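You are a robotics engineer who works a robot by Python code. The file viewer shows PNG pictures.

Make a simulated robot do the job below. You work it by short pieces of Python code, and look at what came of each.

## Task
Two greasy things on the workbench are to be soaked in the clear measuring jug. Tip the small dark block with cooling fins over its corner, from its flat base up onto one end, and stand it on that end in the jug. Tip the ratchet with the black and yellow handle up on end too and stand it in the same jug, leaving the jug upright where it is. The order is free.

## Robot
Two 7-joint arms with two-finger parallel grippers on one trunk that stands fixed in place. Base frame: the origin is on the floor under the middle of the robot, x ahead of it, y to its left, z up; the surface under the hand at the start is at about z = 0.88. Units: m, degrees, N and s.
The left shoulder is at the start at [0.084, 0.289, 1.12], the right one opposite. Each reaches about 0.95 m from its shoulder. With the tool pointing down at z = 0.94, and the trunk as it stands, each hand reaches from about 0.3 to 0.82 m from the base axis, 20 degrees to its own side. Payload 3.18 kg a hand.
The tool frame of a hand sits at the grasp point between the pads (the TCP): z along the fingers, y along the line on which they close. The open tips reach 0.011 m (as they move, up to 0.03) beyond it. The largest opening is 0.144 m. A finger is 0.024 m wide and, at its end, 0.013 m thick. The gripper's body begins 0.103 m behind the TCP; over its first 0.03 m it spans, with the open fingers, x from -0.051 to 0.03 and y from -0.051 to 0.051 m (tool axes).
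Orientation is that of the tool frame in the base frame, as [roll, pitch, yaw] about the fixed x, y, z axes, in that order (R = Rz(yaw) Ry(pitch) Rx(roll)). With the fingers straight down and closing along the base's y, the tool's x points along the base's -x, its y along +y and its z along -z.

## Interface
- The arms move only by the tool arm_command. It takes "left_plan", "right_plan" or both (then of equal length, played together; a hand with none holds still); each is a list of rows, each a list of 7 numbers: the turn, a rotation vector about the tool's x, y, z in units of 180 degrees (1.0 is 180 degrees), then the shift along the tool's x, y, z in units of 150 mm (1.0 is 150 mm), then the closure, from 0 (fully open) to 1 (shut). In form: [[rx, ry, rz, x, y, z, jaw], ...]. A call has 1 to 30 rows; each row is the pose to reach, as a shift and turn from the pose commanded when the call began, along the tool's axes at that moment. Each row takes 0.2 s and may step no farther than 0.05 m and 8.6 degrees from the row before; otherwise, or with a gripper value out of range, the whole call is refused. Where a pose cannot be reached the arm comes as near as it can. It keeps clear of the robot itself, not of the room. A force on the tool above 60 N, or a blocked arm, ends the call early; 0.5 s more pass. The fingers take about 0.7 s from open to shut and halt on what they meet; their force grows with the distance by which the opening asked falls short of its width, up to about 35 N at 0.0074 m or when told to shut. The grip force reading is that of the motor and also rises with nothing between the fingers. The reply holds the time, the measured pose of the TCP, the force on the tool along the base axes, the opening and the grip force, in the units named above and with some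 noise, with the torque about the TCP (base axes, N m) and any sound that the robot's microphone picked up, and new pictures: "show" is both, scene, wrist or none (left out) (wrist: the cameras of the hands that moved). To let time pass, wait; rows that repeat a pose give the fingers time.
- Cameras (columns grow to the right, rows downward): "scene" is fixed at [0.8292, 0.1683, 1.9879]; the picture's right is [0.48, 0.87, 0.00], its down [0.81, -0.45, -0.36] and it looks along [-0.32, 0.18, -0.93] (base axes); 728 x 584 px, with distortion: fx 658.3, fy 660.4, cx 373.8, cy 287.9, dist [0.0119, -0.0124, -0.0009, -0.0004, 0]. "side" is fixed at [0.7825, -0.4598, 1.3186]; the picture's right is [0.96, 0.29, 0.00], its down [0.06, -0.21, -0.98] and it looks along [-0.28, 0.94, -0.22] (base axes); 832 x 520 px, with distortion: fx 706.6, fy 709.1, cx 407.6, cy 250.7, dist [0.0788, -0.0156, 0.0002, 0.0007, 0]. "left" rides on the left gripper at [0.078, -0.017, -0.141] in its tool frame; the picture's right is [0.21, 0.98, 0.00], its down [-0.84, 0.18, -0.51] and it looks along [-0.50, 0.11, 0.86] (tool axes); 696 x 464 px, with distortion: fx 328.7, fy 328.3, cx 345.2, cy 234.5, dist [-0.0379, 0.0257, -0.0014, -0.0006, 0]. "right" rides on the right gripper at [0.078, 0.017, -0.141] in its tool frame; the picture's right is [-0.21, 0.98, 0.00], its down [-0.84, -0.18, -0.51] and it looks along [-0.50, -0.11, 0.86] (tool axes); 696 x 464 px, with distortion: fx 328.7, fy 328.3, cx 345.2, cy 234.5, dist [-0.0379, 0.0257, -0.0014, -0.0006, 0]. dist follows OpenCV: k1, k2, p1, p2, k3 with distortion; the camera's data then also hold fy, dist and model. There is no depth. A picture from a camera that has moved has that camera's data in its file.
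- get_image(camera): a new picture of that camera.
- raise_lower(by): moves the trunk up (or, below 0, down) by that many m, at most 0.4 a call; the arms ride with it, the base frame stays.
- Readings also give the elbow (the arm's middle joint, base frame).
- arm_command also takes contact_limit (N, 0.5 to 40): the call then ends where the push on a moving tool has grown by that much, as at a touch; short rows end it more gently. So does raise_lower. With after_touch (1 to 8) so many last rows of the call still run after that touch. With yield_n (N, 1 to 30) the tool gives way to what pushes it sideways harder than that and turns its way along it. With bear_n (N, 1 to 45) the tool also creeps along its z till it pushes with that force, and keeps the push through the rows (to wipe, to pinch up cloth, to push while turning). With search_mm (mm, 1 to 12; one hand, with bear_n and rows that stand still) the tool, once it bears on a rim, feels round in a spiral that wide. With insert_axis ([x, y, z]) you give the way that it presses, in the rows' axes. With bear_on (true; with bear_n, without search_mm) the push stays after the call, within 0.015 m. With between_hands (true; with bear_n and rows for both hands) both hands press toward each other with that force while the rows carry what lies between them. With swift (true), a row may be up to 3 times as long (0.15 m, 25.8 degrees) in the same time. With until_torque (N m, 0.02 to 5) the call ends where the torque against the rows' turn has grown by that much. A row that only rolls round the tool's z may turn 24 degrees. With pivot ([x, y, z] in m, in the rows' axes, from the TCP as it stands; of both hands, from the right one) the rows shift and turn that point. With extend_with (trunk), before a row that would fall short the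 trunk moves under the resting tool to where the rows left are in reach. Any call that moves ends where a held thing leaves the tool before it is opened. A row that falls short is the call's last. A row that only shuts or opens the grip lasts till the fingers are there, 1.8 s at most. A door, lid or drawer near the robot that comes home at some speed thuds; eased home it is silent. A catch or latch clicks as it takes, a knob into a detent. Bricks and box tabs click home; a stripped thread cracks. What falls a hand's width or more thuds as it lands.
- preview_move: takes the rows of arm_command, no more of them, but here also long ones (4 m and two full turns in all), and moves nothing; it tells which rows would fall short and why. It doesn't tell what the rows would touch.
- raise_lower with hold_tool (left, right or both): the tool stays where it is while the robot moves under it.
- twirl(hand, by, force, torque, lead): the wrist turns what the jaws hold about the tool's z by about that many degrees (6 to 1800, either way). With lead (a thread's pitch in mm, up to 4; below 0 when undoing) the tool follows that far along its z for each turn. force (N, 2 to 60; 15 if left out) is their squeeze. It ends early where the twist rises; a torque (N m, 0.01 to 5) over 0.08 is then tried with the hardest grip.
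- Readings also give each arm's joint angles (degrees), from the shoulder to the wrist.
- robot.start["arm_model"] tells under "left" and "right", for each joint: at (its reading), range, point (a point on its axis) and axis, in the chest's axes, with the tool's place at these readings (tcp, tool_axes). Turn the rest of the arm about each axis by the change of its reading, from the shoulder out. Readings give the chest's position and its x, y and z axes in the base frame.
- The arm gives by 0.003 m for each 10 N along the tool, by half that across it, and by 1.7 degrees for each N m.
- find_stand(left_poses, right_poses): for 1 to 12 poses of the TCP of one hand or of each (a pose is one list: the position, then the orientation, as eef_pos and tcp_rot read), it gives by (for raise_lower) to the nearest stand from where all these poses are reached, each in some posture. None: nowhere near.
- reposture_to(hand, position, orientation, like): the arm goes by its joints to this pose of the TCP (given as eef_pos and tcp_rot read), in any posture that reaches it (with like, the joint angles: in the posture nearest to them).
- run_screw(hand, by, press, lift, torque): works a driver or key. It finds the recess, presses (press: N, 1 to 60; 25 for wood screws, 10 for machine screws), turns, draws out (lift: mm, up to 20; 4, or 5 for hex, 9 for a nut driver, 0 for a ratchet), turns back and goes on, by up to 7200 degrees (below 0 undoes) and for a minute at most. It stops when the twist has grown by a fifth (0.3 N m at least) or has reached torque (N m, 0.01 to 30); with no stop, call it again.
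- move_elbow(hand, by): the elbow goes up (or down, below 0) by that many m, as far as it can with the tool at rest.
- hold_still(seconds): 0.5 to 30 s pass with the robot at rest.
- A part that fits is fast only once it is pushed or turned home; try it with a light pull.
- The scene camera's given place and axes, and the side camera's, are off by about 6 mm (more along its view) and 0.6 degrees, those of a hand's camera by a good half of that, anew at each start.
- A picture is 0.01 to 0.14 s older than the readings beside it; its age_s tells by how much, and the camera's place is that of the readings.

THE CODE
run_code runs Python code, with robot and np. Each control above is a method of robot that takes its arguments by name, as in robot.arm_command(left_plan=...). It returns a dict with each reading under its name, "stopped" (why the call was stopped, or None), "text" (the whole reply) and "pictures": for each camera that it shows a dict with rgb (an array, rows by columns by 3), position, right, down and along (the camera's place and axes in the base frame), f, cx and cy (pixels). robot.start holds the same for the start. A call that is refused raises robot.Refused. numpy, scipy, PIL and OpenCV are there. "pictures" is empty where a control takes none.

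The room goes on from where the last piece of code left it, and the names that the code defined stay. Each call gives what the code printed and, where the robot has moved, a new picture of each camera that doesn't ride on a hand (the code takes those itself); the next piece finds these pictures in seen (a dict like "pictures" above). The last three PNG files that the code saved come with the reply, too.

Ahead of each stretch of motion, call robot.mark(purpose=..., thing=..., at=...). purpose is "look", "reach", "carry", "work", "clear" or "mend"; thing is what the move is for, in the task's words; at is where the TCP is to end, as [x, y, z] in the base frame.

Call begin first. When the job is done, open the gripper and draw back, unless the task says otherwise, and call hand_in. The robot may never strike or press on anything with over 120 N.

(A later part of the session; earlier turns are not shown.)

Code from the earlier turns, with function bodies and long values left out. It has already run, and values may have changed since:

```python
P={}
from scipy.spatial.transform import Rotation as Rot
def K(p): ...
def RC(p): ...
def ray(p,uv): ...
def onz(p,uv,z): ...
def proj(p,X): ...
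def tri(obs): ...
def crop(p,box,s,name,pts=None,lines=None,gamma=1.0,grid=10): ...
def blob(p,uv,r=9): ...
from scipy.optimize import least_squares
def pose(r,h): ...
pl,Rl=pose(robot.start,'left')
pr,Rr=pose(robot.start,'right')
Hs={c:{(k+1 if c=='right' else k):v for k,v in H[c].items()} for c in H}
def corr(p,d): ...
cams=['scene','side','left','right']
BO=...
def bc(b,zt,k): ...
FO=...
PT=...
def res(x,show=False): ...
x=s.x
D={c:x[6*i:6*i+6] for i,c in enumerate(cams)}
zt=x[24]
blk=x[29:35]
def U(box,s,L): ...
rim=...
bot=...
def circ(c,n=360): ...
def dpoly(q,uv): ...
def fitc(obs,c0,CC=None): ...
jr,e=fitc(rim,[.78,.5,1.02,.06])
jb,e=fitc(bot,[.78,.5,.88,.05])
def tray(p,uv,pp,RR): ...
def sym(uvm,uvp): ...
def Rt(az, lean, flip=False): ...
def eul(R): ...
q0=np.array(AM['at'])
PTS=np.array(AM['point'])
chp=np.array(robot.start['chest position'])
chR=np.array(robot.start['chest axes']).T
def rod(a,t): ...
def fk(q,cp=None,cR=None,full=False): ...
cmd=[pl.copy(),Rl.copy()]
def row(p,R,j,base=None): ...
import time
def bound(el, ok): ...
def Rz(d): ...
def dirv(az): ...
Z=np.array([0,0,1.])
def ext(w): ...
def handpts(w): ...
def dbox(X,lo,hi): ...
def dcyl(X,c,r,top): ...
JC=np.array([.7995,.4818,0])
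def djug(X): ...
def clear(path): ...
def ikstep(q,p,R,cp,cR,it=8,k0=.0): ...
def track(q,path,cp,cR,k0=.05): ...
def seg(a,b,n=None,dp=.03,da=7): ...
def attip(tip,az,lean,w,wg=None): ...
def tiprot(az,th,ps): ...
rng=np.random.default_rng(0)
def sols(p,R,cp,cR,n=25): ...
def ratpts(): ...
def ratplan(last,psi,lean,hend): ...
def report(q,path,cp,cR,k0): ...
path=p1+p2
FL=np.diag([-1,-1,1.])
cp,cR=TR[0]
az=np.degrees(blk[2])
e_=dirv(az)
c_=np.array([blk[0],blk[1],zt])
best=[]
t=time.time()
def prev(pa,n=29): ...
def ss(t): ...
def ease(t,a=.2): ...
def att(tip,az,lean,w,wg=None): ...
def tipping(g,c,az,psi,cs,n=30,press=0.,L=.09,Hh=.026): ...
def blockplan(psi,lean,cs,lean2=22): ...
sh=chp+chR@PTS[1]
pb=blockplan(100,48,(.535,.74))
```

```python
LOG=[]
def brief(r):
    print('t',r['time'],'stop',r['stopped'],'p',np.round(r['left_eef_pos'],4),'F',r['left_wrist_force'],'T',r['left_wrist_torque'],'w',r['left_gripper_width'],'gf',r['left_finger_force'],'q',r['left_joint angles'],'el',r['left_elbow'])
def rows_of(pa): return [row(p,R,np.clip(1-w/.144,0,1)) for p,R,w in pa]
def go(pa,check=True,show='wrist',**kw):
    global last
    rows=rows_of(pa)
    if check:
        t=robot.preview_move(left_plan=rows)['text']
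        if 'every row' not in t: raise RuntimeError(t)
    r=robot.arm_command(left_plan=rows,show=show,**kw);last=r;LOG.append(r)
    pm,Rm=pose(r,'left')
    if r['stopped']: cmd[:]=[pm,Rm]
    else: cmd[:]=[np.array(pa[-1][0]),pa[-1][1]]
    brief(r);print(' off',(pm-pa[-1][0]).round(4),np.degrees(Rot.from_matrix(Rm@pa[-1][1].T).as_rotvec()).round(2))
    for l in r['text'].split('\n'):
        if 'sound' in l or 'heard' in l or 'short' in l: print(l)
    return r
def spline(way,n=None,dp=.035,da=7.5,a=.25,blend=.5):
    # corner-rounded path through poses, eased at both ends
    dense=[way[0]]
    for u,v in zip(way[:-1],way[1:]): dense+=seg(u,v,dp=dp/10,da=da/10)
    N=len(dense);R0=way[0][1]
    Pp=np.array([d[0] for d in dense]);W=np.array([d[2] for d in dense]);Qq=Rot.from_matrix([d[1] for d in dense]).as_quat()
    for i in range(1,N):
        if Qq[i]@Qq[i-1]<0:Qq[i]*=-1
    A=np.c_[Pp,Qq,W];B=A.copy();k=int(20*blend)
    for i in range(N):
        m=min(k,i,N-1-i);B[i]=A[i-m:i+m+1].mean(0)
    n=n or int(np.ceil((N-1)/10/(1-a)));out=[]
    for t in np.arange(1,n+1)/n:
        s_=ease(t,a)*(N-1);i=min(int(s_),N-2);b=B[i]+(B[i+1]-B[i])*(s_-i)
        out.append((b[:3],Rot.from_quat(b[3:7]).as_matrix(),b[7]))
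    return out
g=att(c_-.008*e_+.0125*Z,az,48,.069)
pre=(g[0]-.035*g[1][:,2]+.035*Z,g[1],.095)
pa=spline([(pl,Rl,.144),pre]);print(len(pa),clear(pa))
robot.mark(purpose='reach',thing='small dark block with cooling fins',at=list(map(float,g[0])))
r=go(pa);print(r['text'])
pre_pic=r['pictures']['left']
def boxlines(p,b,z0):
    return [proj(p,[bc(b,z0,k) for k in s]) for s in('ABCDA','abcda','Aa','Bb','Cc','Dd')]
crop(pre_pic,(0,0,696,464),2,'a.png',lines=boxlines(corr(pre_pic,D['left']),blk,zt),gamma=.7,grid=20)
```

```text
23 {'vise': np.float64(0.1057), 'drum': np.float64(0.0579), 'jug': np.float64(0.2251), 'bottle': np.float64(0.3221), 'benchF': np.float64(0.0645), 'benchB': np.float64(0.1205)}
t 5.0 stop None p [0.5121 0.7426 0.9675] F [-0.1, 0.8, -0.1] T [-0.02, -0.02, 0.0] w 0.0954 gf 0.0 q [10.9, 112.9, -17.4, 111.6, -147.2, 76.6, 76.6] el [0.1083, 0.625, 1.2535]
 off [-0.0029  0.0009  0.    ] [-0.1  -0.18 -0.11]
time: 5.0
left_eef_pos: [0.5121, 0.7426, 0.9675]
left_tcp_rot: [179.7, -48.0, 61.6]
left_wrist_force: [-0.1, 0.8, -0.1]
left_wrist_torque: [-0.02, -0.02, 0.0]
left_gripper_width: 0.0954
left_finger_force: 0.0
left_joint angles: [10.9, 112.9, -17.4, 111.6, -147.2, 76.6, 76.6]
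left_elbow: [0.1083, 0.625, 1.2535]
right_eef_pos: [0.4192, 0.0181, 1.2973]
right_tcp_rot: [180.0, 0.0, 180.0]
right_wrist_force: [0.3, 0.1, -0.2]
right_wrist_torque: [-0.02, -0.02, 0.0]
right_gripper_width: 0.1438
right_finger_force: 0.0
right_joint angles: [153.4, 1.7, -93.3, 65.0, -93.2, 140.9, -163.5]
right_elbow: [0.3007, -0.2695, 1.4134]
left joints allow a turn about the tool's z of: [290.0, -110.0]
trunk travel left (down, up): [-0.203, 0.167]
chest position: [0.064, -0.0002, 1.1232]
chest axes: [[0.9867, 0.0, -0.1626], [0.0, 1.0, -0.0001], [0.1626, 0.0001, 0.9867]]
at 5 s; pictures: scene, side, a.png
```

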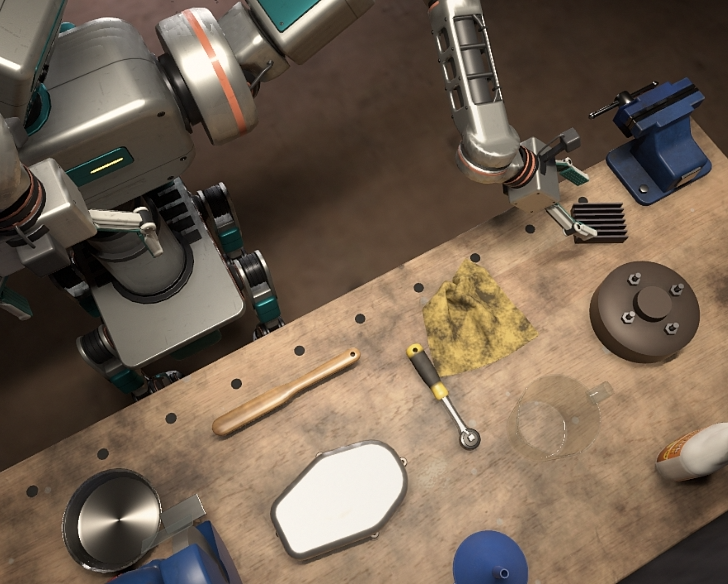

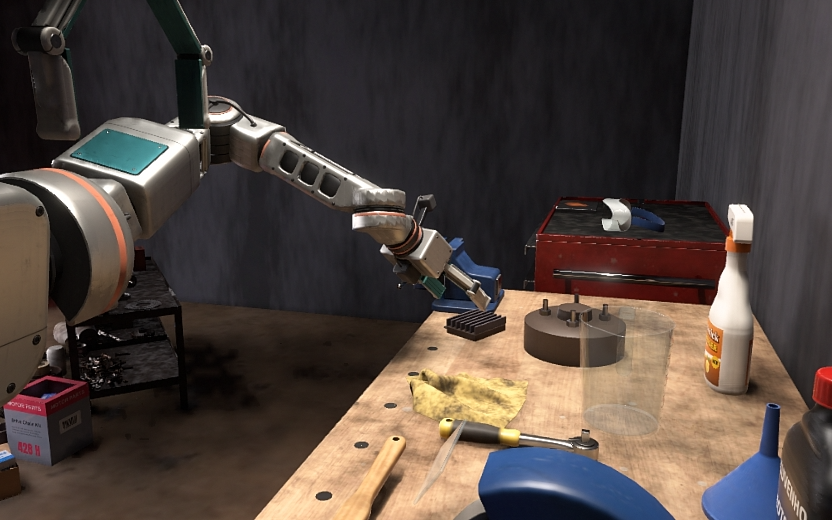

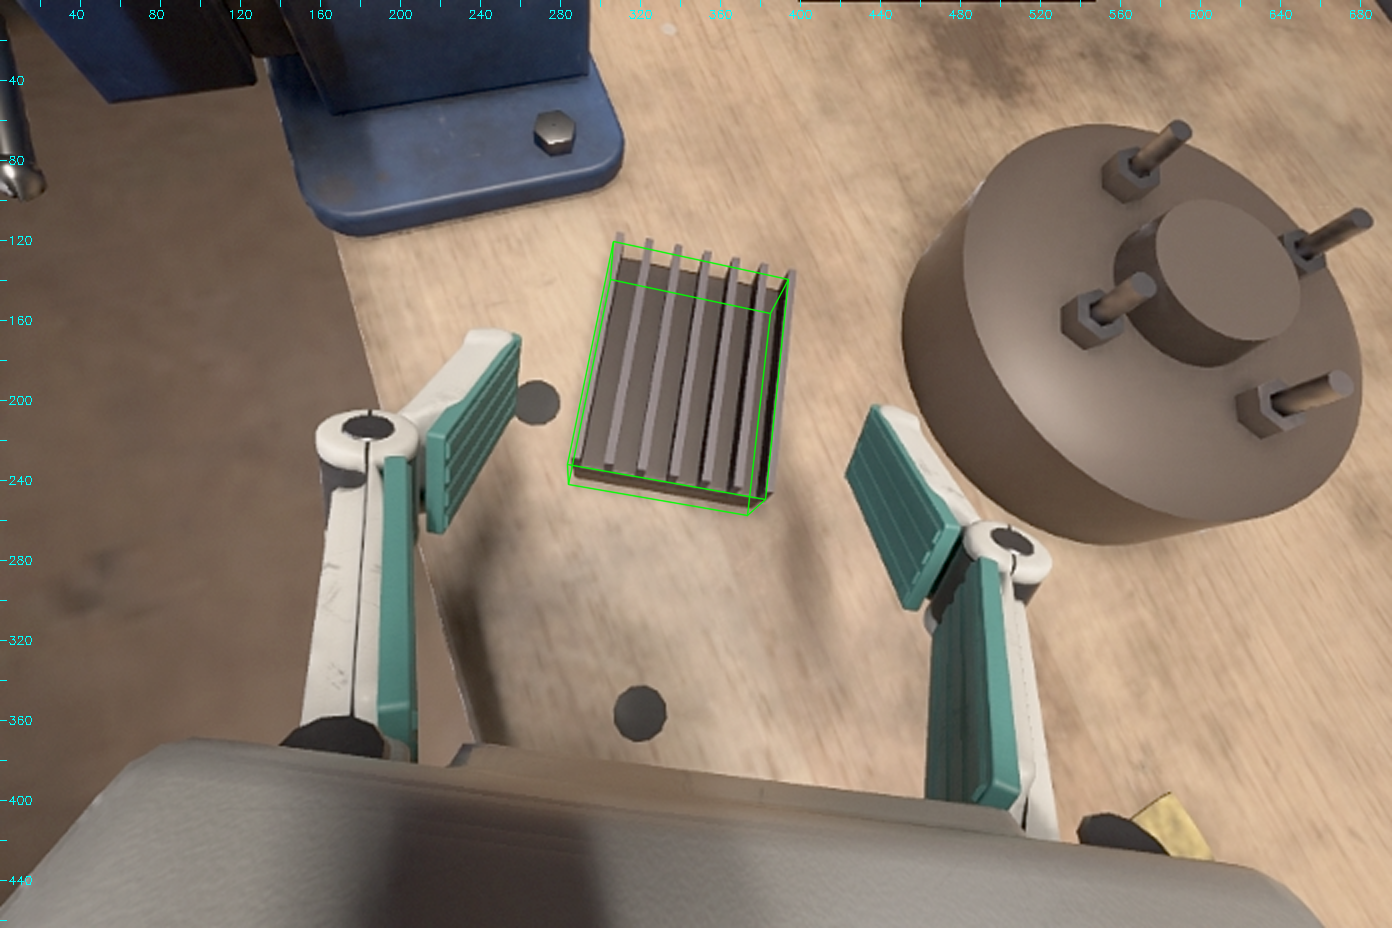

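```python
ims=[robot.get_image(camera='left') for i in range(6)]
print(ims[0].keys());print(np.array([i['pictures']['left']['position'] for i in ims]))
def avgpic(c,n=6):
    L=[robot.get_image(camera=c)['pictures'][c] for i in range(n)];p=dict(L[0])
    p['rgb']=np.mean([l['rgb'] for l in L],0).round().astype(np.uint8)
    for k in('position','right','down','along'):p[k]=np.mean([l[k] for l in L],0)
    return p
L1=avgpic('left');S1=avgpic('side');SC1=avgpic('scene')
crop(L1,(245,105,445,270),6,'a.png',gamma=.6)
crop(S1,(410,255,520,350),9,'b.png',gamma=.7)
crop(SC1,(535,140,640,255),8,'c.png',gamma=.7)
print(blob(L1,(320,356),20))
```

```text
dict_keys(['stopped', 'text', 'taken', 'pictures'])
[[0.4725 0.7031 1.1211]
 [0.4725 0.7031 1.1211]
 [0.4725 0.7031 1.1211]
 [0.4725 0.7031 1.1211]
 [0.4725 0.7031 1.1211]
 [0.4725 0.7031 1.1211]]
[319.45012255 356.48649496]
at 5 s; pictures: a.png, b.png, c.png
```

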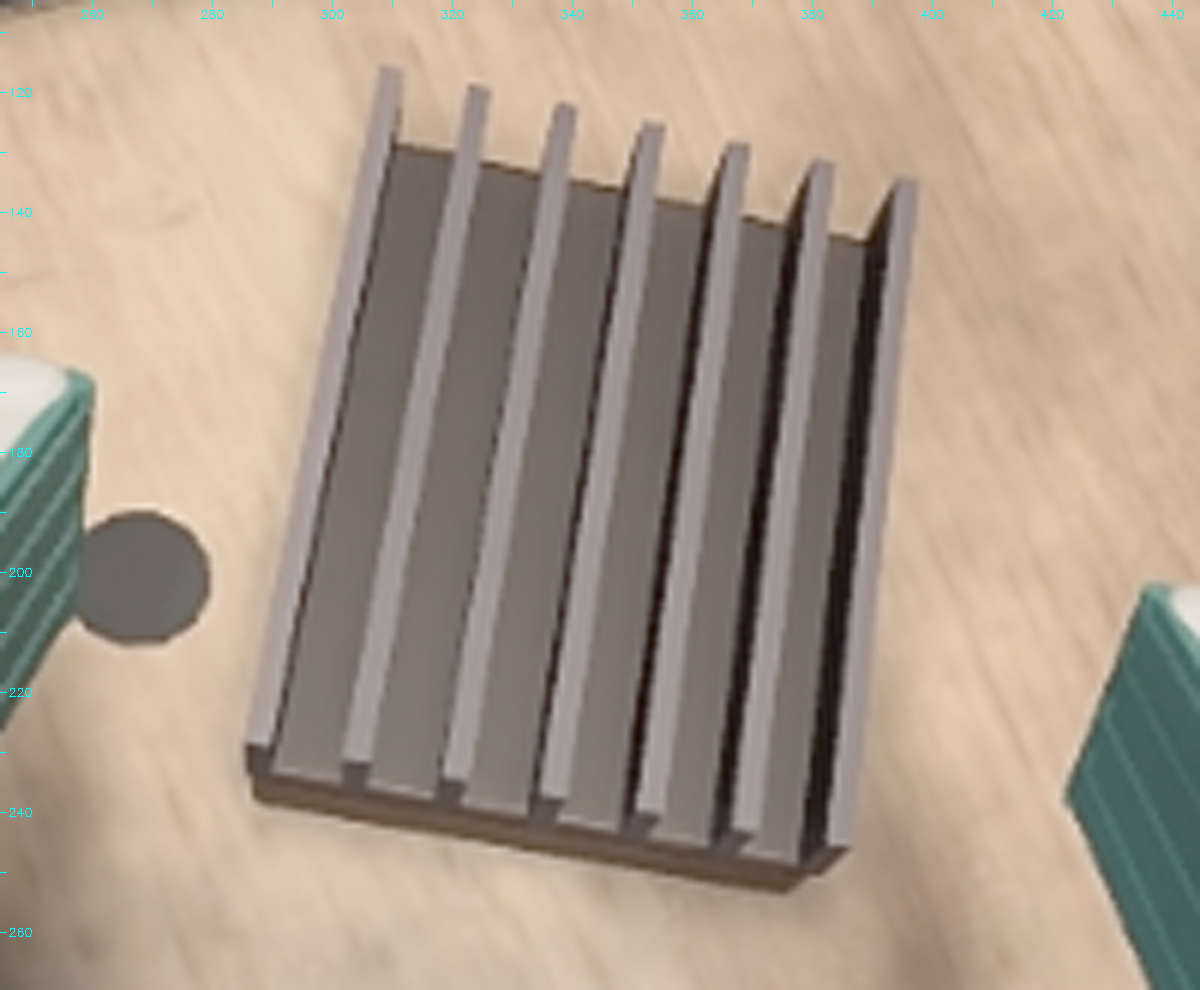

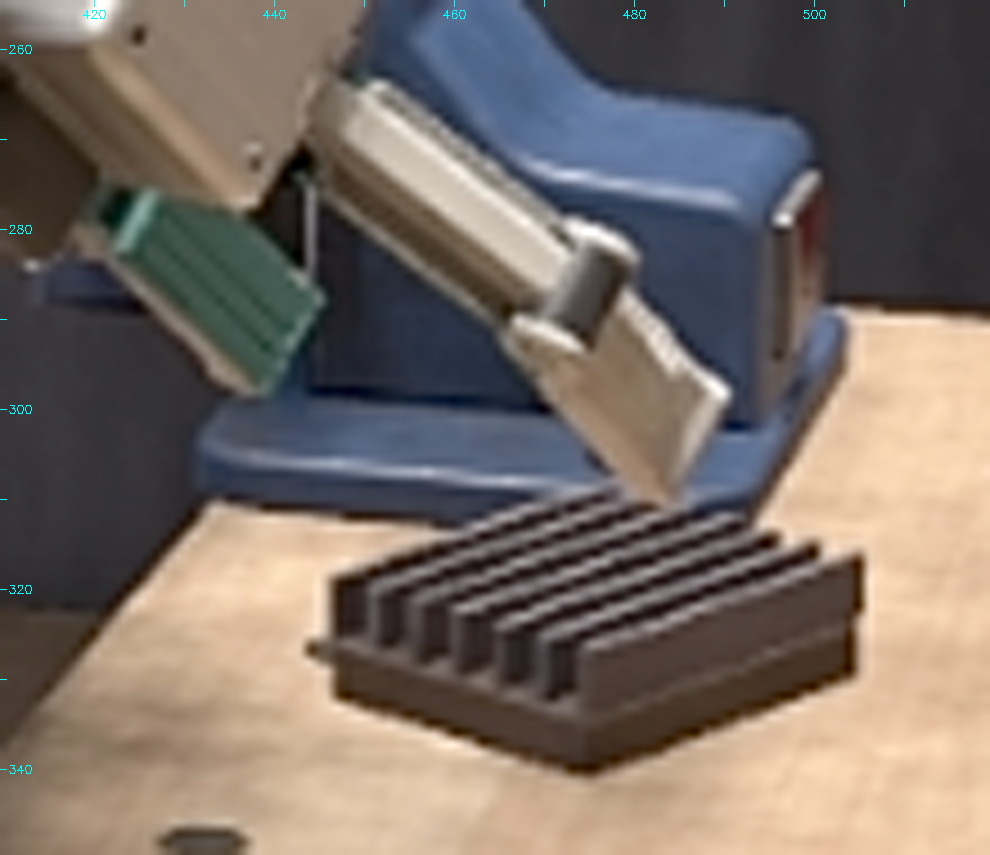

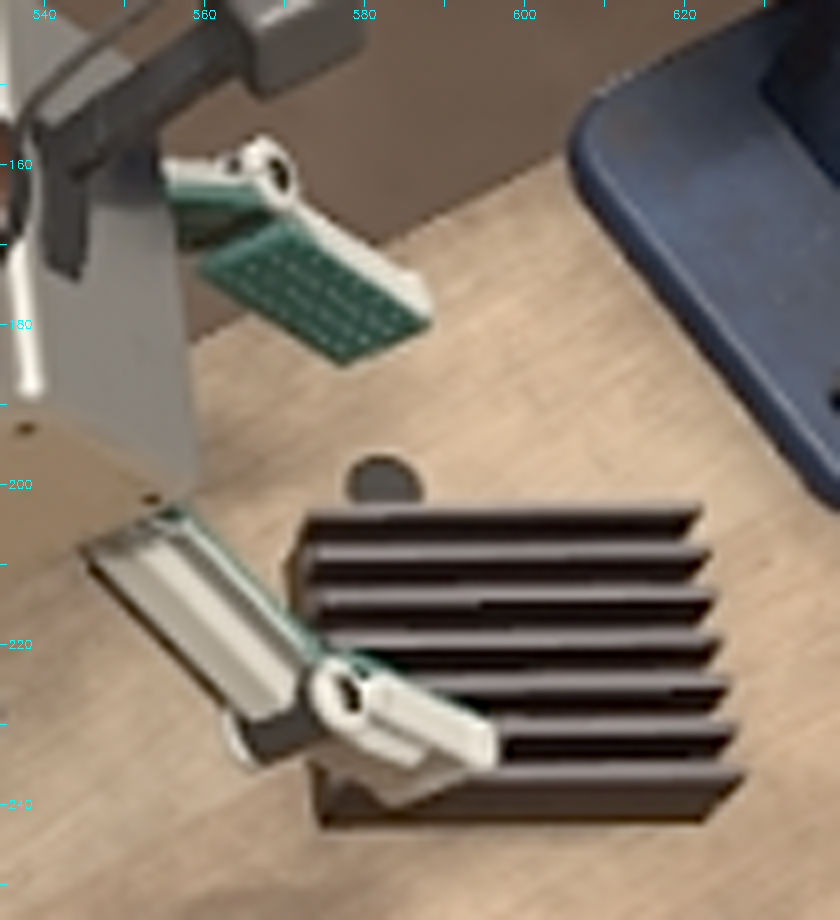

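```python
p1,R1=pose(last,'left')
B1=dict(zip('BCDAad',U((245,105),6,[(378,63),(920,180),(851,847),(246,742),(254,798),(786,894)])))
H1={9:np.array(U((245,105),6,[(141,578)])[0]),8:np.array([319.45,356.5])}
F1=[('l1',sx,sy,uv) for (sx,sy),uv in zip([(1,-1),(-1,-1),(1,1),(-1,1)],U((245,105),6,[(97,377),(79,618),(1145,582),(1063,797)]))]
F1+=[('side',sx,-1,uv) for sx,uv in zip((1,-1),U((410,255),9,[(325,298),(267,398)]))]+[('scene',sx,-1,uv) for sx,uv in zip((1,-1),U((535,140),8,[(432,323),(345,368)]))]
def moved(p,p_t,o):
    Rm=Rot.from_rotvec(o[3:]).as_matrix();q=dict(p);q['position']=p_t+o[:3]+Rm@(np.array(p['position'])-p_t)
    for k in('right','down','along'):q[k]=Rm@np.array(p[k])
    return q
def res2(x,show=False):
    C={c:corr(P[c],x[6*i:6*i+6]) for i,c in enumerate(cams)}
    zt,hx,hy,ha,hs=x[24:29];b=x[29:35];fw,fz=x[35:37];pts=x[37:43].reshape(-1,3);o0=x[43:49];o1=x[49:55];orr=x[55:58];fz1,dw=x[58:60]
    C['left']=moved(C['left'],pl,o0);C['l1']=moved(corr(L1,x[12:18]),p1,o1)
    r=[]
    for c,hh in list(Hs.items())+[('l1',H1)]:
        for k,uv in hh.items(): r+=list((proj(C[c],[hx+k*hs*np.sin(ha),hy+k*hs*np.cos(ha),zt])[0]-uv)/.25)
    for c,bb in list(BO.items())+[('l1',B1)]:
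        for k,uv in bb.items(): r+=list((proj(C[c],bc(b-(0 if k.isupper() else np.array([0,0,0,0,dw,0])),zt,k))[0]-uv)/(.35 if c=='l1' else .5))
    for c,h,sx,sy,uv in FO:
        p_,R_=(pl+o0[:3],Rot.from_rotvec(o0[3:]).as_matrix()@Rl) if h=='l' else (pr+orr,Rr)
        r+=list((proj(C[c],p_+R_@[sx*fw,sy*.072,fz])[0]-uv)/(1.2 if c=='left' else .7))
    for c,sx,sy,uv in F1: r+=list((proj(C[c],p1+o1[:3]+Rot.from_rotvec(o1[3:]).as_matrix()@R1@[sx*fw,sy*.0477,fz1])[0]-uv)/(1.2 if c=='l1' else .5))
    for i,k in enumerate(PT):
        for c,uv in PT[k].items(): r+=list((proj(C[c],pts[i])[0]-uv)/1.)
    if show: print(np.round(r,1))
    for i,c in enumerate(cams):
        s=1 if i<2 else .6
        r+=list(x[6*i:6*i+3]/np.radians(.45*s))+list(x[6*i+3:6*i+6]/(np.array([.005,.005,.008])*s))
    so=np.array([.0015]*3+[.003]*3)
    r+=[(zt-.88)/.005,(fw-.012)/.001,(fz-.0105)/.001,dw/.002]+list(o0/so)+list(o1/so)+list(orr/.0015)
    return np.array(r)
s=least_squares(res2,np.r_[x,np.zeros(15),.024,.001],x_scale=.01);x2=s.x;res2(x2,True)
cov=np.linalg.inv(s.jac.T@s.jac);sd=np.sqrt(np.diag(cov))
D={c:x2[6*i:6*i+6] for i,c in enumerate(cams)}
for c in cams: print(c,np.degrees(D[c][:3]).round(2),D[c][3:].round(4))
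for n,sl in dict(bench=slice(24,29),blk=slice(29,35),f=slice(35,37),pts=slice(37,43),o0=slice(43,49),o1=slice(49,55),rest=slice(55,60)).items(): print(n,x2[sl].round(4),sd[sl].round(4))
print(ext(.0954), np.sqrt(cov[24,24]+cov[51,51]-2*cov[24,51]))
```

```text
[ 0.2 -0.3  0.6  0.5 -0.2 -0.2  0.1 -0.1 -0.4 -0.  -0.4 -0.3 -0.5  0.3 -0.2  0.3 -0.8  0.2 -0.2 -0.5 -0.1  0.1  0.4 -0.3 -0.2  0.1 -0.2  0.2 -0.1  0.2  0.2
  0.3 -0.3 -0.4  0.5  0.6 -0.1  0.   0.1  0.2 -0.  -0.1  0.3 -0.2 -0.  -0.1  0.3  0.2 -0.1 -0.5 -0.2 -0.1  0.8  0.2  0.1 -0.9 -1.1 -0.6  0.9  0.2  0.8 -0.2
 -0.5 -0.4  0.6  0.3  2.9 -0.6 -0.7  0.1 -0.9  0.2  1.   0.4 -0.4  0.4 -0.9  0.1  0.9  1.4 -0.   0.6  0.5  0.5  0.6  0.2 -1.2 -0.6 -0.2 -0.7  1.6  0.4  0.6
  0.9  0.2 -0.4  0.4 -0.7  1.4  0.4 -0.9  0.2 -0.3 -0.2 -1.  -1.4  0.3  1.9  0.6  0.3  2.5  0.3  3.1  0.4  1.4  0.1  1.2  0.   0.6 -0.3  0.1 -0.3 -0.1 -0.3
 -0.3 -0.3 -0.6  0.1  0.5 -0.  -1.9 -0.7 -2.1 -1.  -2.5 -0.3 -2.5 -0.5 -1.4  0.1  0.  -0.7  0.3  0.6 -1.3 -0.4  0.3 -0.2 -0.3 -0.5  0.6  0.3 -1.2  0.1  0.1
 -0.2 -1.   0.6 -0.   1.9]
scene [ 0.14  0.27 -0.12] [-0.0034 -0.0006  0.0052]
side [ 0.24 -0.08 -0.15] [-0.001  -0.0018  0.0001]
left [ 0.4  -0.   -0.06] [-0.0004 -0.0004  0.0023]
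right [ 0.08 -0.17  0.09] [0.0026 0.0014 0.0009]
bench [ 0.8795  0.4865 -0.2801 -0.0004  0.1199] [0.0016 0.0019 0.0022 0.0019 0.0003]
blk [0.5421 0.7899 1.0774 0.09   0.07   0.026 ] [0.0012 0.0013 0.0029 0.0004 0.0003 0.0004]
f [0.0118 0.01  ] [0.0002 0.0009]
pts [0.588  0.372  0.9034 0.7586 0.3759 0.9115] [0.0014 0.0015 0.002  0.0017 0.0017 0.0021]
o0 [-0.0007  0.0004  0.0004  0.0022  0.0017 -0.0019] [0.001  0.001  0.001  0.0022 0.0025 0.0021]
o1 [ 0.0002 -0.0011 -0.0007 -0.0036  0.0023  0.0015] [0.0012 0.0012 0.0011 0.0027 0.0027 0.0022]
rest [0.0004 0.0003 0.0003 0.024  0.0018] [0.0012 0.0014 0.0011 0.0011 0.0004]
0.023969995211237508 0.0009458440270770304
at 5 s; pictures: none, as the robot has not moved
```

```python
BIAS={'left':np.array([-.0002,-.00085,.00145]),'right':np.array([-.0006,-.001,.0004])}
def pose(r,h): return np.array(r[h+'_eef_pos'],float)+BIAS[h],Rot.from_euler('xyz',r[h+'_tcp_rot'],degrees=True).as_matrix()
pl,Rl=pose(robot.start,'left');pr,Rr=pose(robot.start,'right');p1,R1=pose(last,'left')
print(Rl.T@(P['left']['position']-pl),R1.T@(L1['position']-p1));print((RC(P['left'])@Rl).round(4),(RC(L1)@R1).round(4))
s=least_squares(lambda x:np.r_[res2(x),x[43:55]/np.array(([.0007]*3+[.0015]*3)*2)],x2,x_scale=.01);x2=s.x;res2(x2,True)
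cov=np.linalg.inv(s.jac.T@s.jac);sd=np.sqrt(np.diag(cov))
D={c:x2[6*i:6*i+6] for i,c in enumerate(cams)}
for c in cams: print(c,np.degrees(D[c][:3]).round(2),D[c][3:].round(4))
for n,sl in dict(bench=slice(24,29),blk=slice(29,35),f=slice(35,37),pts=slice(37,43),o0=slice(43,49),o1=slice(49,55),rest=slice(55,60)).items(): print(n,x2[sl].round(4),sd[sl].round(4))
C={c:corr(P[c],D[c]) for c in cams};zt=x2[24];blk=x2[29:35]
print(fitc(rim,jr),fitc(bot,jb))
```

```text
[ 0.07778317 -0.01681384 -0.14118597] [ 0.07778087 -0.01553678 -0.14108349]
[[ 0.2076  0.9782  0.0007]
 [-0.8433  0.1793 -0.5066]
 [-0.4957  0.1045  0.8622]] [[ 0.2091  0.9779  0.0004]
 [-0.842   0.1802 -0.5085]
 [-0.4974  0.106   0.861 ]]
[-0.1 -0.2  0.5  0.5 -0.1 -0.2  0.1 -0.1 -0.3 -0.1 -0.2 -0.4 -0.4  0.1 -0.1  0.2 -0.8  0.1 -0.1 -0.6 -0.1 -0.1  0.4 -0.3 -0.2  0.  -0.2  0.2 -0.1  0.2  0.3
  0.3 -0.3 -0.4  0.5  0.6 -0.1  0.   0.   0.2 -0.1 -0.1  0.3 -0.2  0.  -0.1  0.4  0.2 -0.1 -0.5 -0.2 -0.2  0.7  0.3 -0.  -0.8 -1.4 -0.3  1.5  0.1  0.7 -0.3
 -0.3 -0.4  0.7  0.4  2.8 -0.6 -0.8  0.1 -1.   0.2  1.1  0.4 -0.5  0.5 -1.   0.2  0.8  1.4 -0.1  0.6  0.6  0.6  0.7  0.2 -1.2 -0.6 -0.3 -0.7  1.7  0.4  0.5
  0.9  0.3 -0.2  0.3 -0.4  1.4  0.5 -1.2  0.4 -0.1 -0.5 -1.  -1.7  0.2  2.1  0.5  0.5  1.5  0.3  2.1  0.3  0.5 -0.1  0.2 -0.1  0.3 -0.1 -0.1 -0.1 -0.  -0.4
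 -0.2 -0.4 -0.7  0.2  0.4  0.1 -1.2 -0.7 -1.5 -1.  -1.7 -0.4 -1.7 -0.5 -1.3 -0.1  0.1 -0.9  0.1  0.8 -1.5 -0.2  0.3 -0.2 -0.2 -0.6  0.6  0.2 -1.2  0.1  0.1
 -0.3 -0.9  0.6 -0.1  1.8]
scene [ 0.1   0.27 -0.1 ] [-0.0038 -0.0003  0.0034]
side [ 0.21 -0.07 -0.15] [-0.0012 -0.0027 -0.0002]
left [ 0.33 -0.05 -0.1 ] [-0.0007  0.0006  0.0005]
right [ 0.11 -0.19  0.11] [ 0.0021  0.002  -0.0008]
bench [ 0.8811  0.4865 -0.2806 -0.001   0.1199] [0.0011 0.0017 0.0017 0.0017 0.0002]
blk [0.5417 0.7897 1.0767 0.0902 0.07   0.0261] [0.0007 0.0007 0.0026 0.0004 0.0003 0.0004]
f [0.0118 0.0095] [0.0002 0.0008]
pts [0.5877 0.3717 0.905  0.7583 0.3756 0.913 ] [0.0011 0.0012 0.0017 0.0013 0.0015 0.0018]
o0 [-0.0005  0.0005  0.0002  0.0012  0.0009 -0.0011] [0.0005 0.0005 0.0005 0.0012 0.0013 0.0012]
o1 [ 0.0003 -0.0007 -0.0005 -0.0012  0.0004  0.0012] [0.0006 0.0006 0.0006 0.0013 0.0013 0.0012]
rest [0.0009 0.0007 0.0007 0.0235 0.0019] [0.0012 0.0014 0.0009 0.001  0.0004]
(array([0.80003133, 0.48157148, 1.02585521, 0.05946783]), array([0.6, 0.6, 0.6, 0.5, 0.2, 0.2, 0.4, 0.4, 0.3, 0.1, 0.3, 0.5, 0.6, 0.5, 0.3, 0.5, 0.3, 0.3, 0. , 0.3, 0.1, 0.1, 0.3])) (array([0.79953824, 0.4812723 , 0.88565841, 0.04948294]), array([0.8, 0.3, 0. , 0.3, 1.5, 1.1, 0.7, 0.3, 0.2, 0.7, 0.2, 0.2, 0.5, 0.5, 0.3, 1. , 0.9, 0.5]))
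at 5 s; pictures: none, as the robot has not moved
```

```python
cmd[:]=[p1,R1]
az=np.degrees(blk[2]);e_=dirv(az);w_=dirv(az-90);c_=np.array([blk[0],blk[1],zt])-.0013*w_
g=att(c_-.008*e_+.0135*Z,az,48,.07)
pa=spline([(p1,R1,.095),(g[0],g[1],.084)],n=7)
pa+=[(g[0],g[1],.074),(g[0],g[1],.058)]
CS=np.array([.532,.748,zt]);PSI=98
print(prev(pa+tipping((g[0],g[1],.058),c_,az,PSI,CS)))
r=go(pa)
L2=r['pictures']['left']
crop(L2,(180,60,530,330),3,'a.png',lines=boxlines(corr(L2,D['left']),blk,zt),gamma=.7,grid=20)
```

```text
every row is in reach
t 7.8 stop None p [0.5283 0.7641 0.9122] F [-0.3, -0.2, 0.1] T [0.07, -0.01, 0.04] w 0.0699 gf 35.4 q [-0.9, 106.0, -9.8, 105.2, -153.2, 75.4, 77.2] el [0.133, 0.6376, 1.2097]
 off [ 0.0011 -0.0019  0.0005] [0.04 0.28 0.11]
at 8 s; pictures: scene, side, a.png
```

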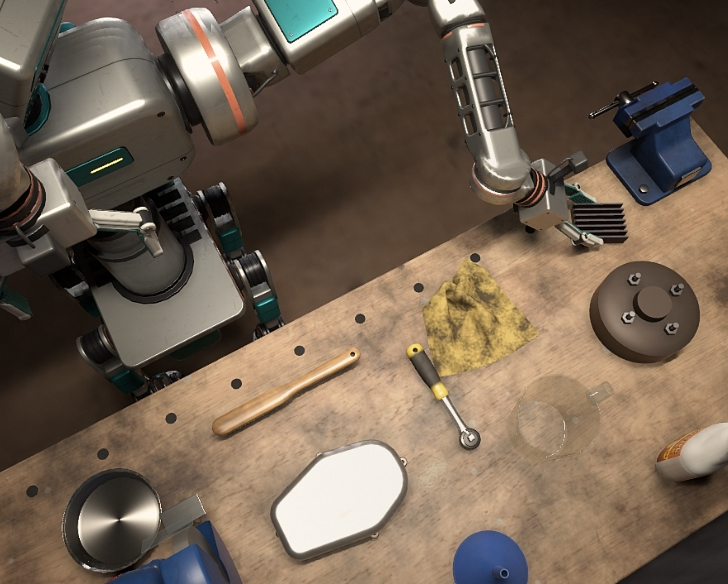

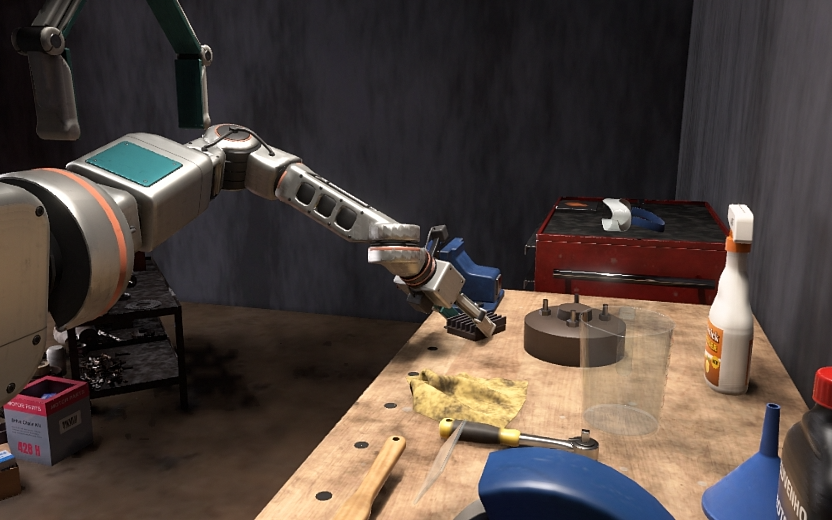

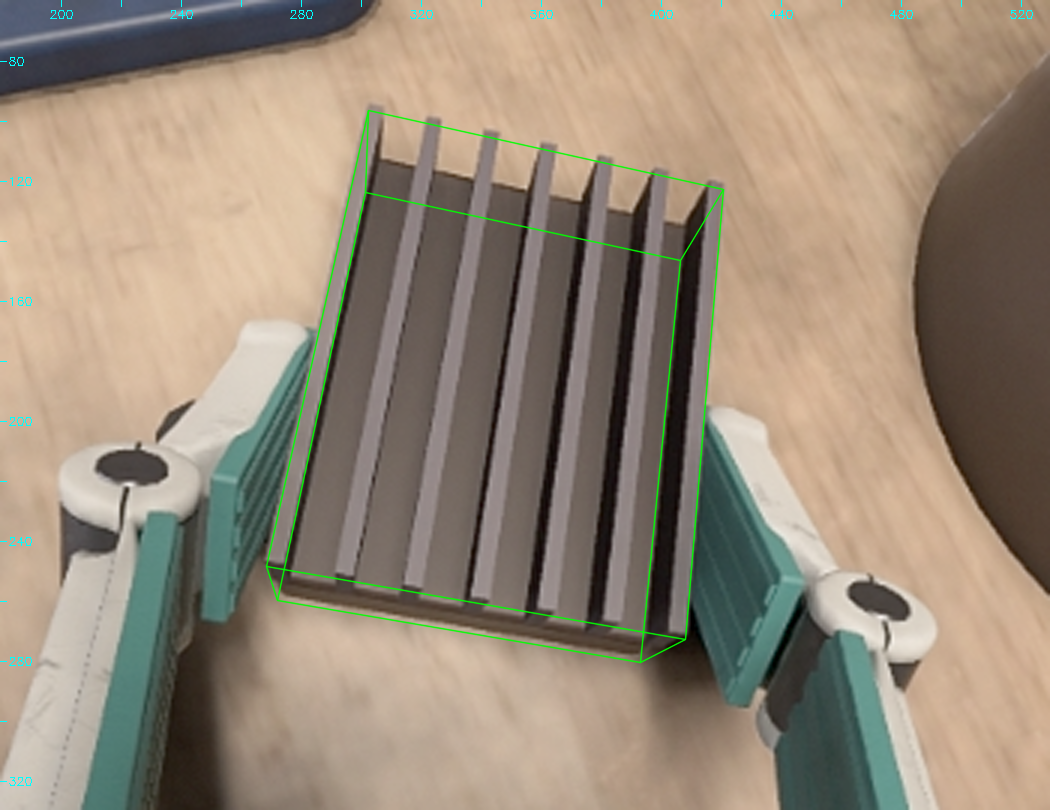

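```python
p2_,R2_=pose(last,'left');print(R2_.T@(L2['position']-p2_))
cmd[:]=[p2_,g[1]]
c2=np.array([blk[0],blk[1],zt])+.0009*e_
pa=tipping((p2_,g[1],.058),c2,az,PSI,CS,n=27,press=.0012)
print(clear([(p,R,.07) for p,R,w in pa]))
robot.mark(purpose='work',thing='small dark block with cooling fins',at=list(map(float,pa[-1][0])))
r=go(pa)
L3=r['pictures']['left'];S3=avgpic('side',2)
def standlines(p,cs,azf,z0=None,L=.09,W=.07,T=.026):
    f=dirv(azf);u=dirv(azf-90);c=np.array([cs[0],cs[1],cs[2] if z0 is None else z0])
    q=[c+a*W/2*u+b*T/2*f for a,b in((-1,-1),(1,-1),(1,1),(-1,1),(-1,-1))];q=np.array(q)
    return [proj(p,q),proj(p,q+L*Z)]+[proj(p,[k,k+L*Z]) for k in q[:4]]
crop(L3,(150,60,550,380),3,'a.png',lines=standlines(corr(L3,D['left']),CS,az+PSI),gamma=.7,grid=20)
crop(S3,(390,240,530,370),7,'b.png',lines=standlines(C['side'],CS,az+PSI),gamma=.7)
```

```text
[ 0.07818974 -0.01681589 -0.13910347]
{'vise': np.float64(0.0644), 'drum': np.float64(0.0229), 'jug': np.float64(0.1753), 'bottle': np.float64(0.2613), 'benchF': np.float64(0.0055), 'benchB': np.float64(0.0648)}
t 13.5 stop None p [0.5134 0.7562 0.9543] F [0.1, 0.0, -0.3] T [-0.11, 0.0, -0.04] w 0.0699 gf 34.9 q [-16.0, 76.7, 46.9, 75.2, -105.5, 91.3, 108.0] el [0.0761, 0.6474, 1.0561]
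 off [-0.0007  0.      0.0002] [0.17 0.26 0.08]
at 13 s; pictures: scene, side, a.png, b.png
```

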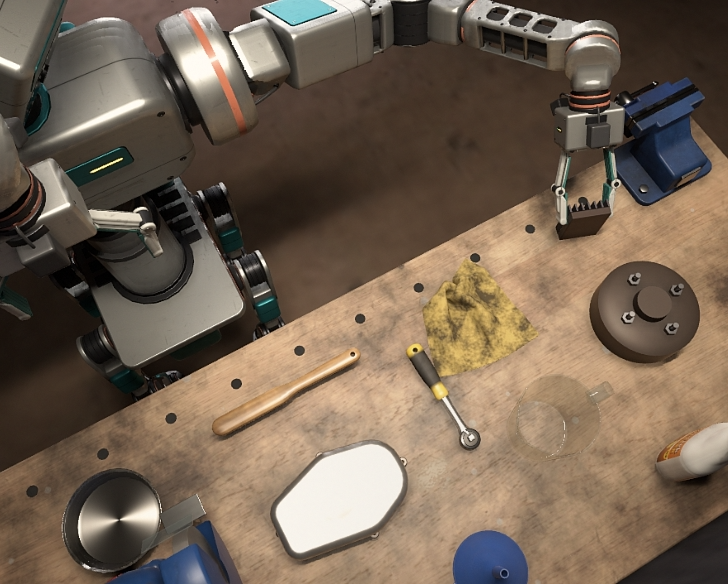

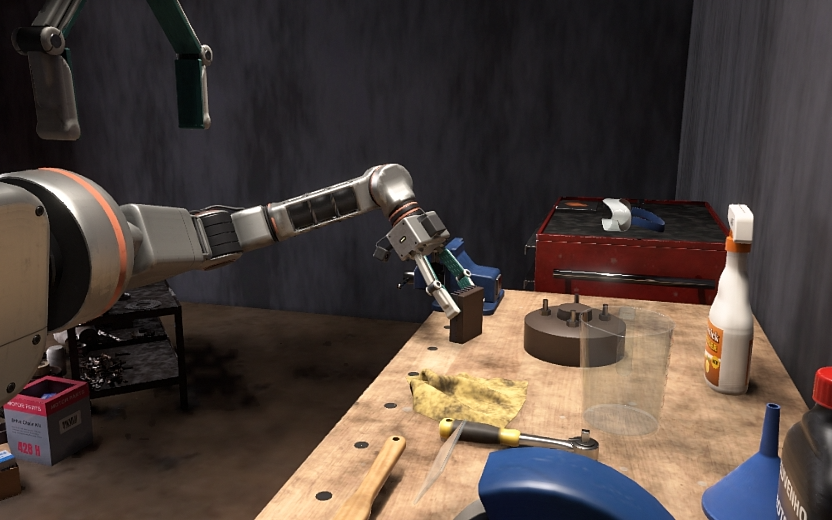

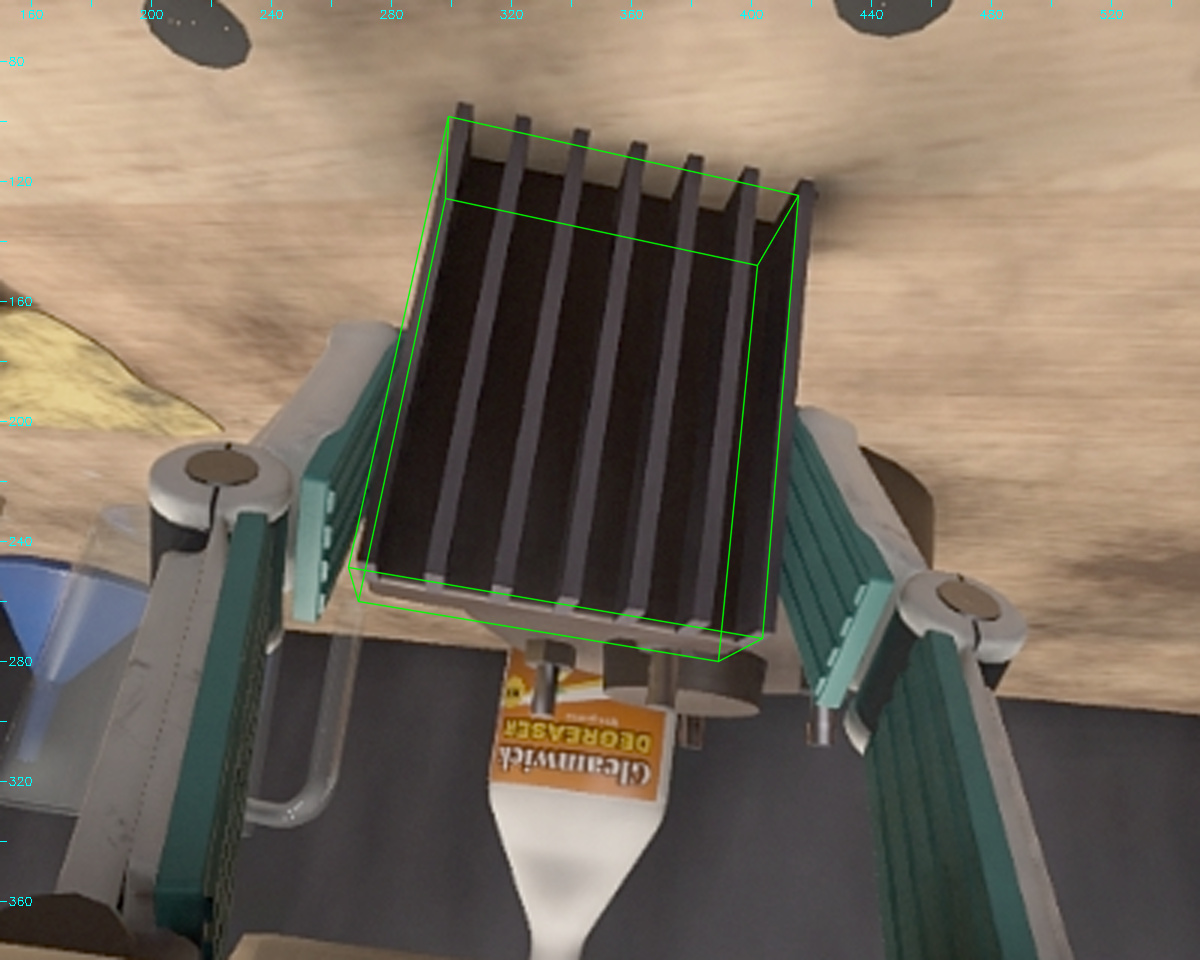

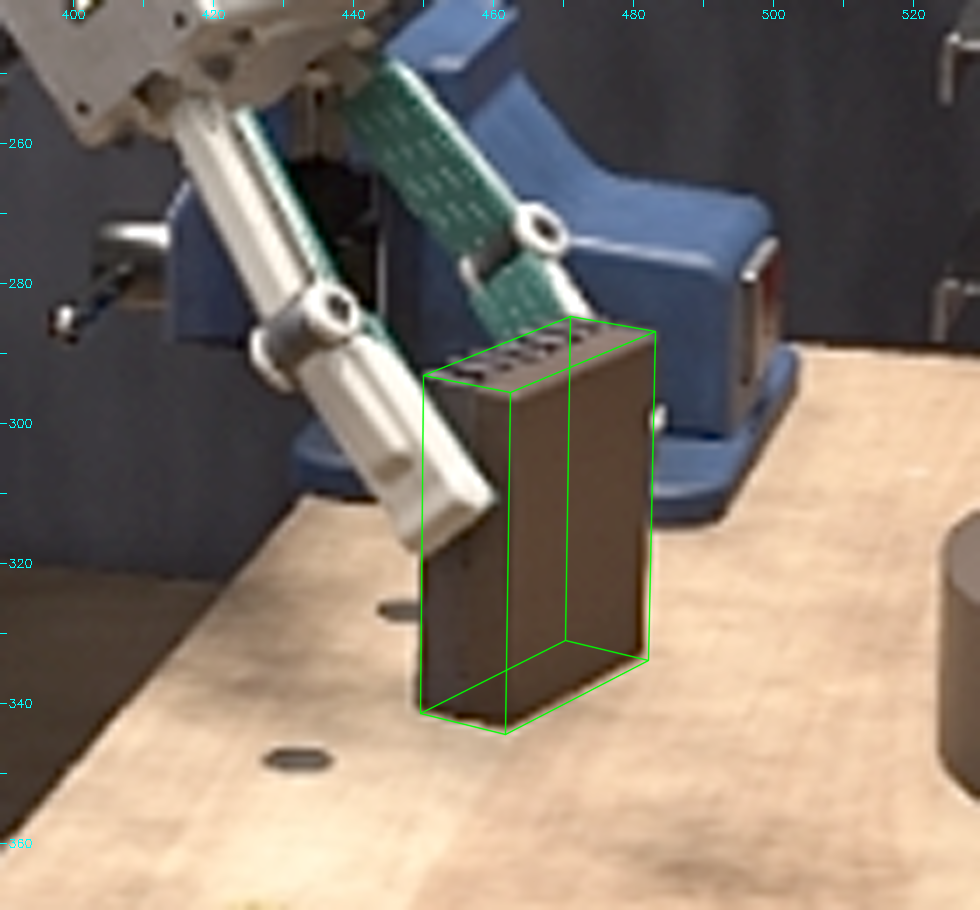

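```python
Mc=Rot.from_matrix([RC(l['pictures']['left'])@pose(l,'left')[1] for l in LOG]+[RC(P['left'])@Rl]).mean().as_matrix();tc=np.array([.0778,-.0165,-.141])
def cpose(p):
    R=RC(p).T@Mc;return np.array(p['position'])-R@tc,R
for l in LOG:
    a,b=cpose(l['pictures']['left']);pm,Rm=pose(l,'left');print((a-l['left_eef_pos']).round(4),np.degrees(Rot.from_matrix(b@Rm.T).as_rotvec()).round(2))
def boxpts(L=.0902,W=.07,T=.026,dw=.0015):
    return {'A':(-L/2,W/2,T),'B':(L/2,W/2,T),'C':(L/2,-W/2,T),'D':(-L/2,-W/2,T),'a':(-L/2,(W-dw)/2,0),'b':(L/2,(W-dw)/2,0),'c':(L/2,-(W-dw)/2,0),'d':(-L/2,-(W-dw)/2,0)}
BP={k:np.array(v) for k,v in boxpts().items()}
B2=dict(zip('BCDAad',U((180,60),3,[(368,103),(726,183),(688,635),(268,563),(281,593),(640,653)])))
f=lambda y:np.concatenate([proj(corr(L2,D['left']),y[:3]+Rz(y[3])@BP[k])[0]-uv for k,uv in B2.items()])
s=least_squares(f,[.54,.79,.88,61.]);print(s.x.round(4),s.fun.round(1))
pa2,Ra2=cpose(L2);pa3,Ra3=cpose(L3);Tm=Ra3@Ra2.T
ob=pa3+Tm@(s.x[:3]-pa2);Rb=Tm@Rz(s.x[3])
print({k:(ob+Rb@BP[k]).round(4) for k in 'BCbc'});print(Rb.round(4))
CS2=ob+Rb@[.0451,0,.013];azf=np.degrees(np.arctan2(Rb[1,2],Rb[0,2]));print(CS2,azf,pa3-cmd[0])
def padpts(w):
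    e=ext(w);X=[]
    for s_ in(-1,1):
        for x_ in np.linspace(-.012,.012,7):
            for z in np.linspace(0,.06,16):X.append([x_,s_*w/2,e-z])
            for f_ in np.linspace(0,.6,8):X.append([x_,s_*(w/2*(1-f_)+.014*f_),(e-.063)*(1-f_)-.13*f_])
    return np.array(X)
def dblock(ps,cs,azf):
    M=np.array([dirv(azf),dirv(azf-90),Z]);return [round(1e3*dbox((padpts(w)@R.T+p-cs)@M.T,[-.013,-.035,0],[.013,.035,.09]),1) for p,R,w in ps]
LEAN2=21;UT=.019;DEP=.021
az2=azf-90
g2=att(CS2+(.0902-DEP)*Z+UT*dirv(az2),az2,LEAN2,.05,.026)
sw=spline([(pa3,Ra3,.095),g2],n=20)
ws=np.interp(np.arange(1,21),[0,2,11,14,17,20],[.088,.1,.1,.09,.066,.046])
sw=[(pa3,Ra3,.084)]+[(p,R,w) for (p,R,_),w in zip(sw,ws)]
print(np.array(dblock(sw,CS2,azf)),clear(sw))
def injug(vb,w,lean=LEAN2,a=3,z0=.8805): return att(JC+(z0+.0902-DEP)*Z+UT*dirv(a)+(vb-.013)*dirv(a+90),a,lean,w,.026)
for vb in(.02,.022,.024): print(vb,clear([injug(vb,.026)])['jug'],clear([injug(vb,.032)])['jug'])
fin=injug(.022,.026,z0=.883);up=(g2[0]+.1*Z,g2[1],.026);ov=att(JC+1.11*Z+.005*dirv(93),3,29,.026)
print(prev(sw+seg(g2,up)+seg(up,ov)+seg(ov,fin)))
```

```text
[ 0.0007 -0.0016  0.0015] [-0.06 -0.01 -0.02]
[0.0001 0.0009 0.0004] [0.02 0.05 0.06]
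[-0.0003  0.0005  0.0002] [-0.   -0.02  0.06]
[ 0.5421  0.7904  0.8821 61.8193] [ 0.3 -0.  -0.4 -0.4  0.  -0.6 -0.  -0.8  0.3  0.9 -0.3  1.1]
{'B': array([0.5051, 0.7226, 0.8803]), 'C': array([0.5288, 0.7884, 0.8805]), 'b': array([0.5298, 0.7145, 0.8802]), 'c': array([0.5531, 0.7789, 0.8803])}
[[-0.0056 -0.3395 -0.9406]
 [ 0.0043 -0.9406  0.3395]
 [-1.     -0.0022  0.0067]]
[0.52919521 0.75108288 0.88031697] 160.15585377921903 [-0.00080555  0.00135016 -0.0011197 ]
[ 6.7 11.6 14.2 13.4 12.3 10.7  8.8  8.8  9.7 11.  12.9 15.4 17.  19.2 21.6 21.2 20.  17.9 15.8 13.1 10. ] {'vise': np.float64(0.0536), 'drum': np.float64(0.0473), 'jug': np.float64(0.2475), 'bottle': np.float64(0.3222), 'benchF': np.float64(0.0427), 'benchB': np.float64(0.0991)}
0.02 0.0077 0.0056
0.022 0.0059 0.0038
0.024 0.0041 0.002
every row is in reach
at 13 s; pictures: scene, side
```

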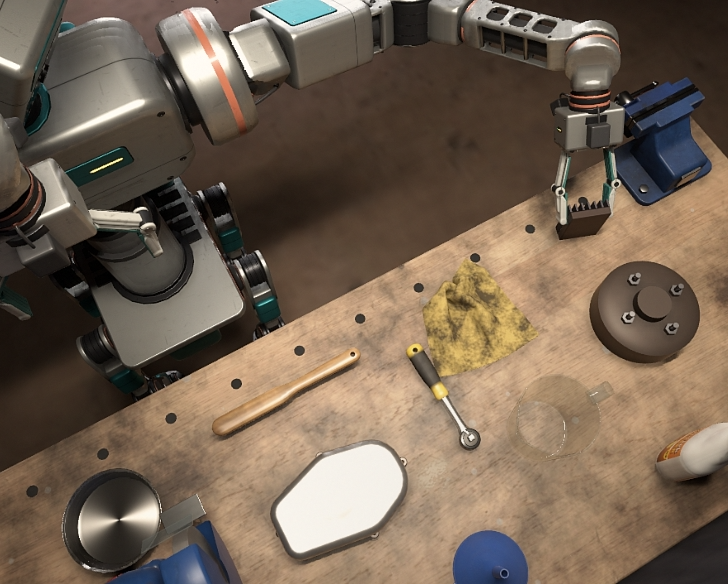

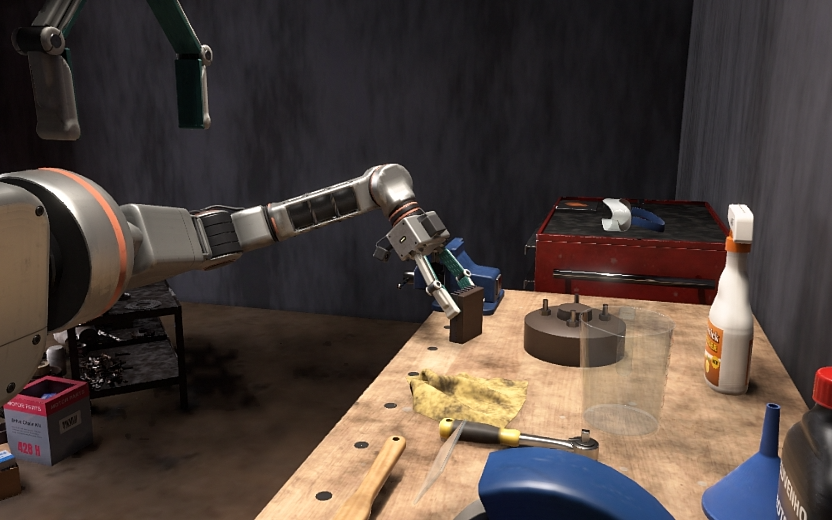

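```python
BIAS['left']=np.array([0,-.0002,.0007])
def now(r=None):
    r=r or last;a,b=cpose(r['pictures']['left'] if 'left' in r['pictures'] else robot.get_image(camera='left')['pictures']['left']);pm,Rm=pose(r,'left');return (a+pm)/2,Rm
cmd[:]=[pa3,Ra3]
sw[0]=(pa3,Ra3,.1);sw[1]=(sw[1][0],sw[1][1],.1)
robot.mark(purpose='reach',thing='small dark block with cooling fins',at=list(map(float,g2[0])))
r=go(sw)
L4=r['pictures']['left'];S4=avgpic('side',2);print(cpose(L4)[0]-g2[0])
crop(L4,(200,60,500,330),4,'a.png',lines=standlines(corr(L4,D['left']),CS2,azf),gamma=.7,grid=20)
crop(S4,(390,240,530,370),7,'b.png',lines=standlines(C['side'],CS2,azf),gamma=.7)
```

```text
t 18.4 stop None p [0.5328 0.7592 0.9776] F [0.2, 0.7, 1.1] T [0.05, -0.01, 0.0] w 0.0449 gf 0.1 q [-19.8, 107.3, 26.1, 79.8, -123.3, 97.1, 40.3] el [0.1681, 0.6291, 1.2117]
 off [0.0008 0.0002 0.0008] [-0.31  0.01  0.11]
[ 0.00130844 -0.00068267  0.00071837]
at 18 s; pictures: scene, side, a.png, b.png
```

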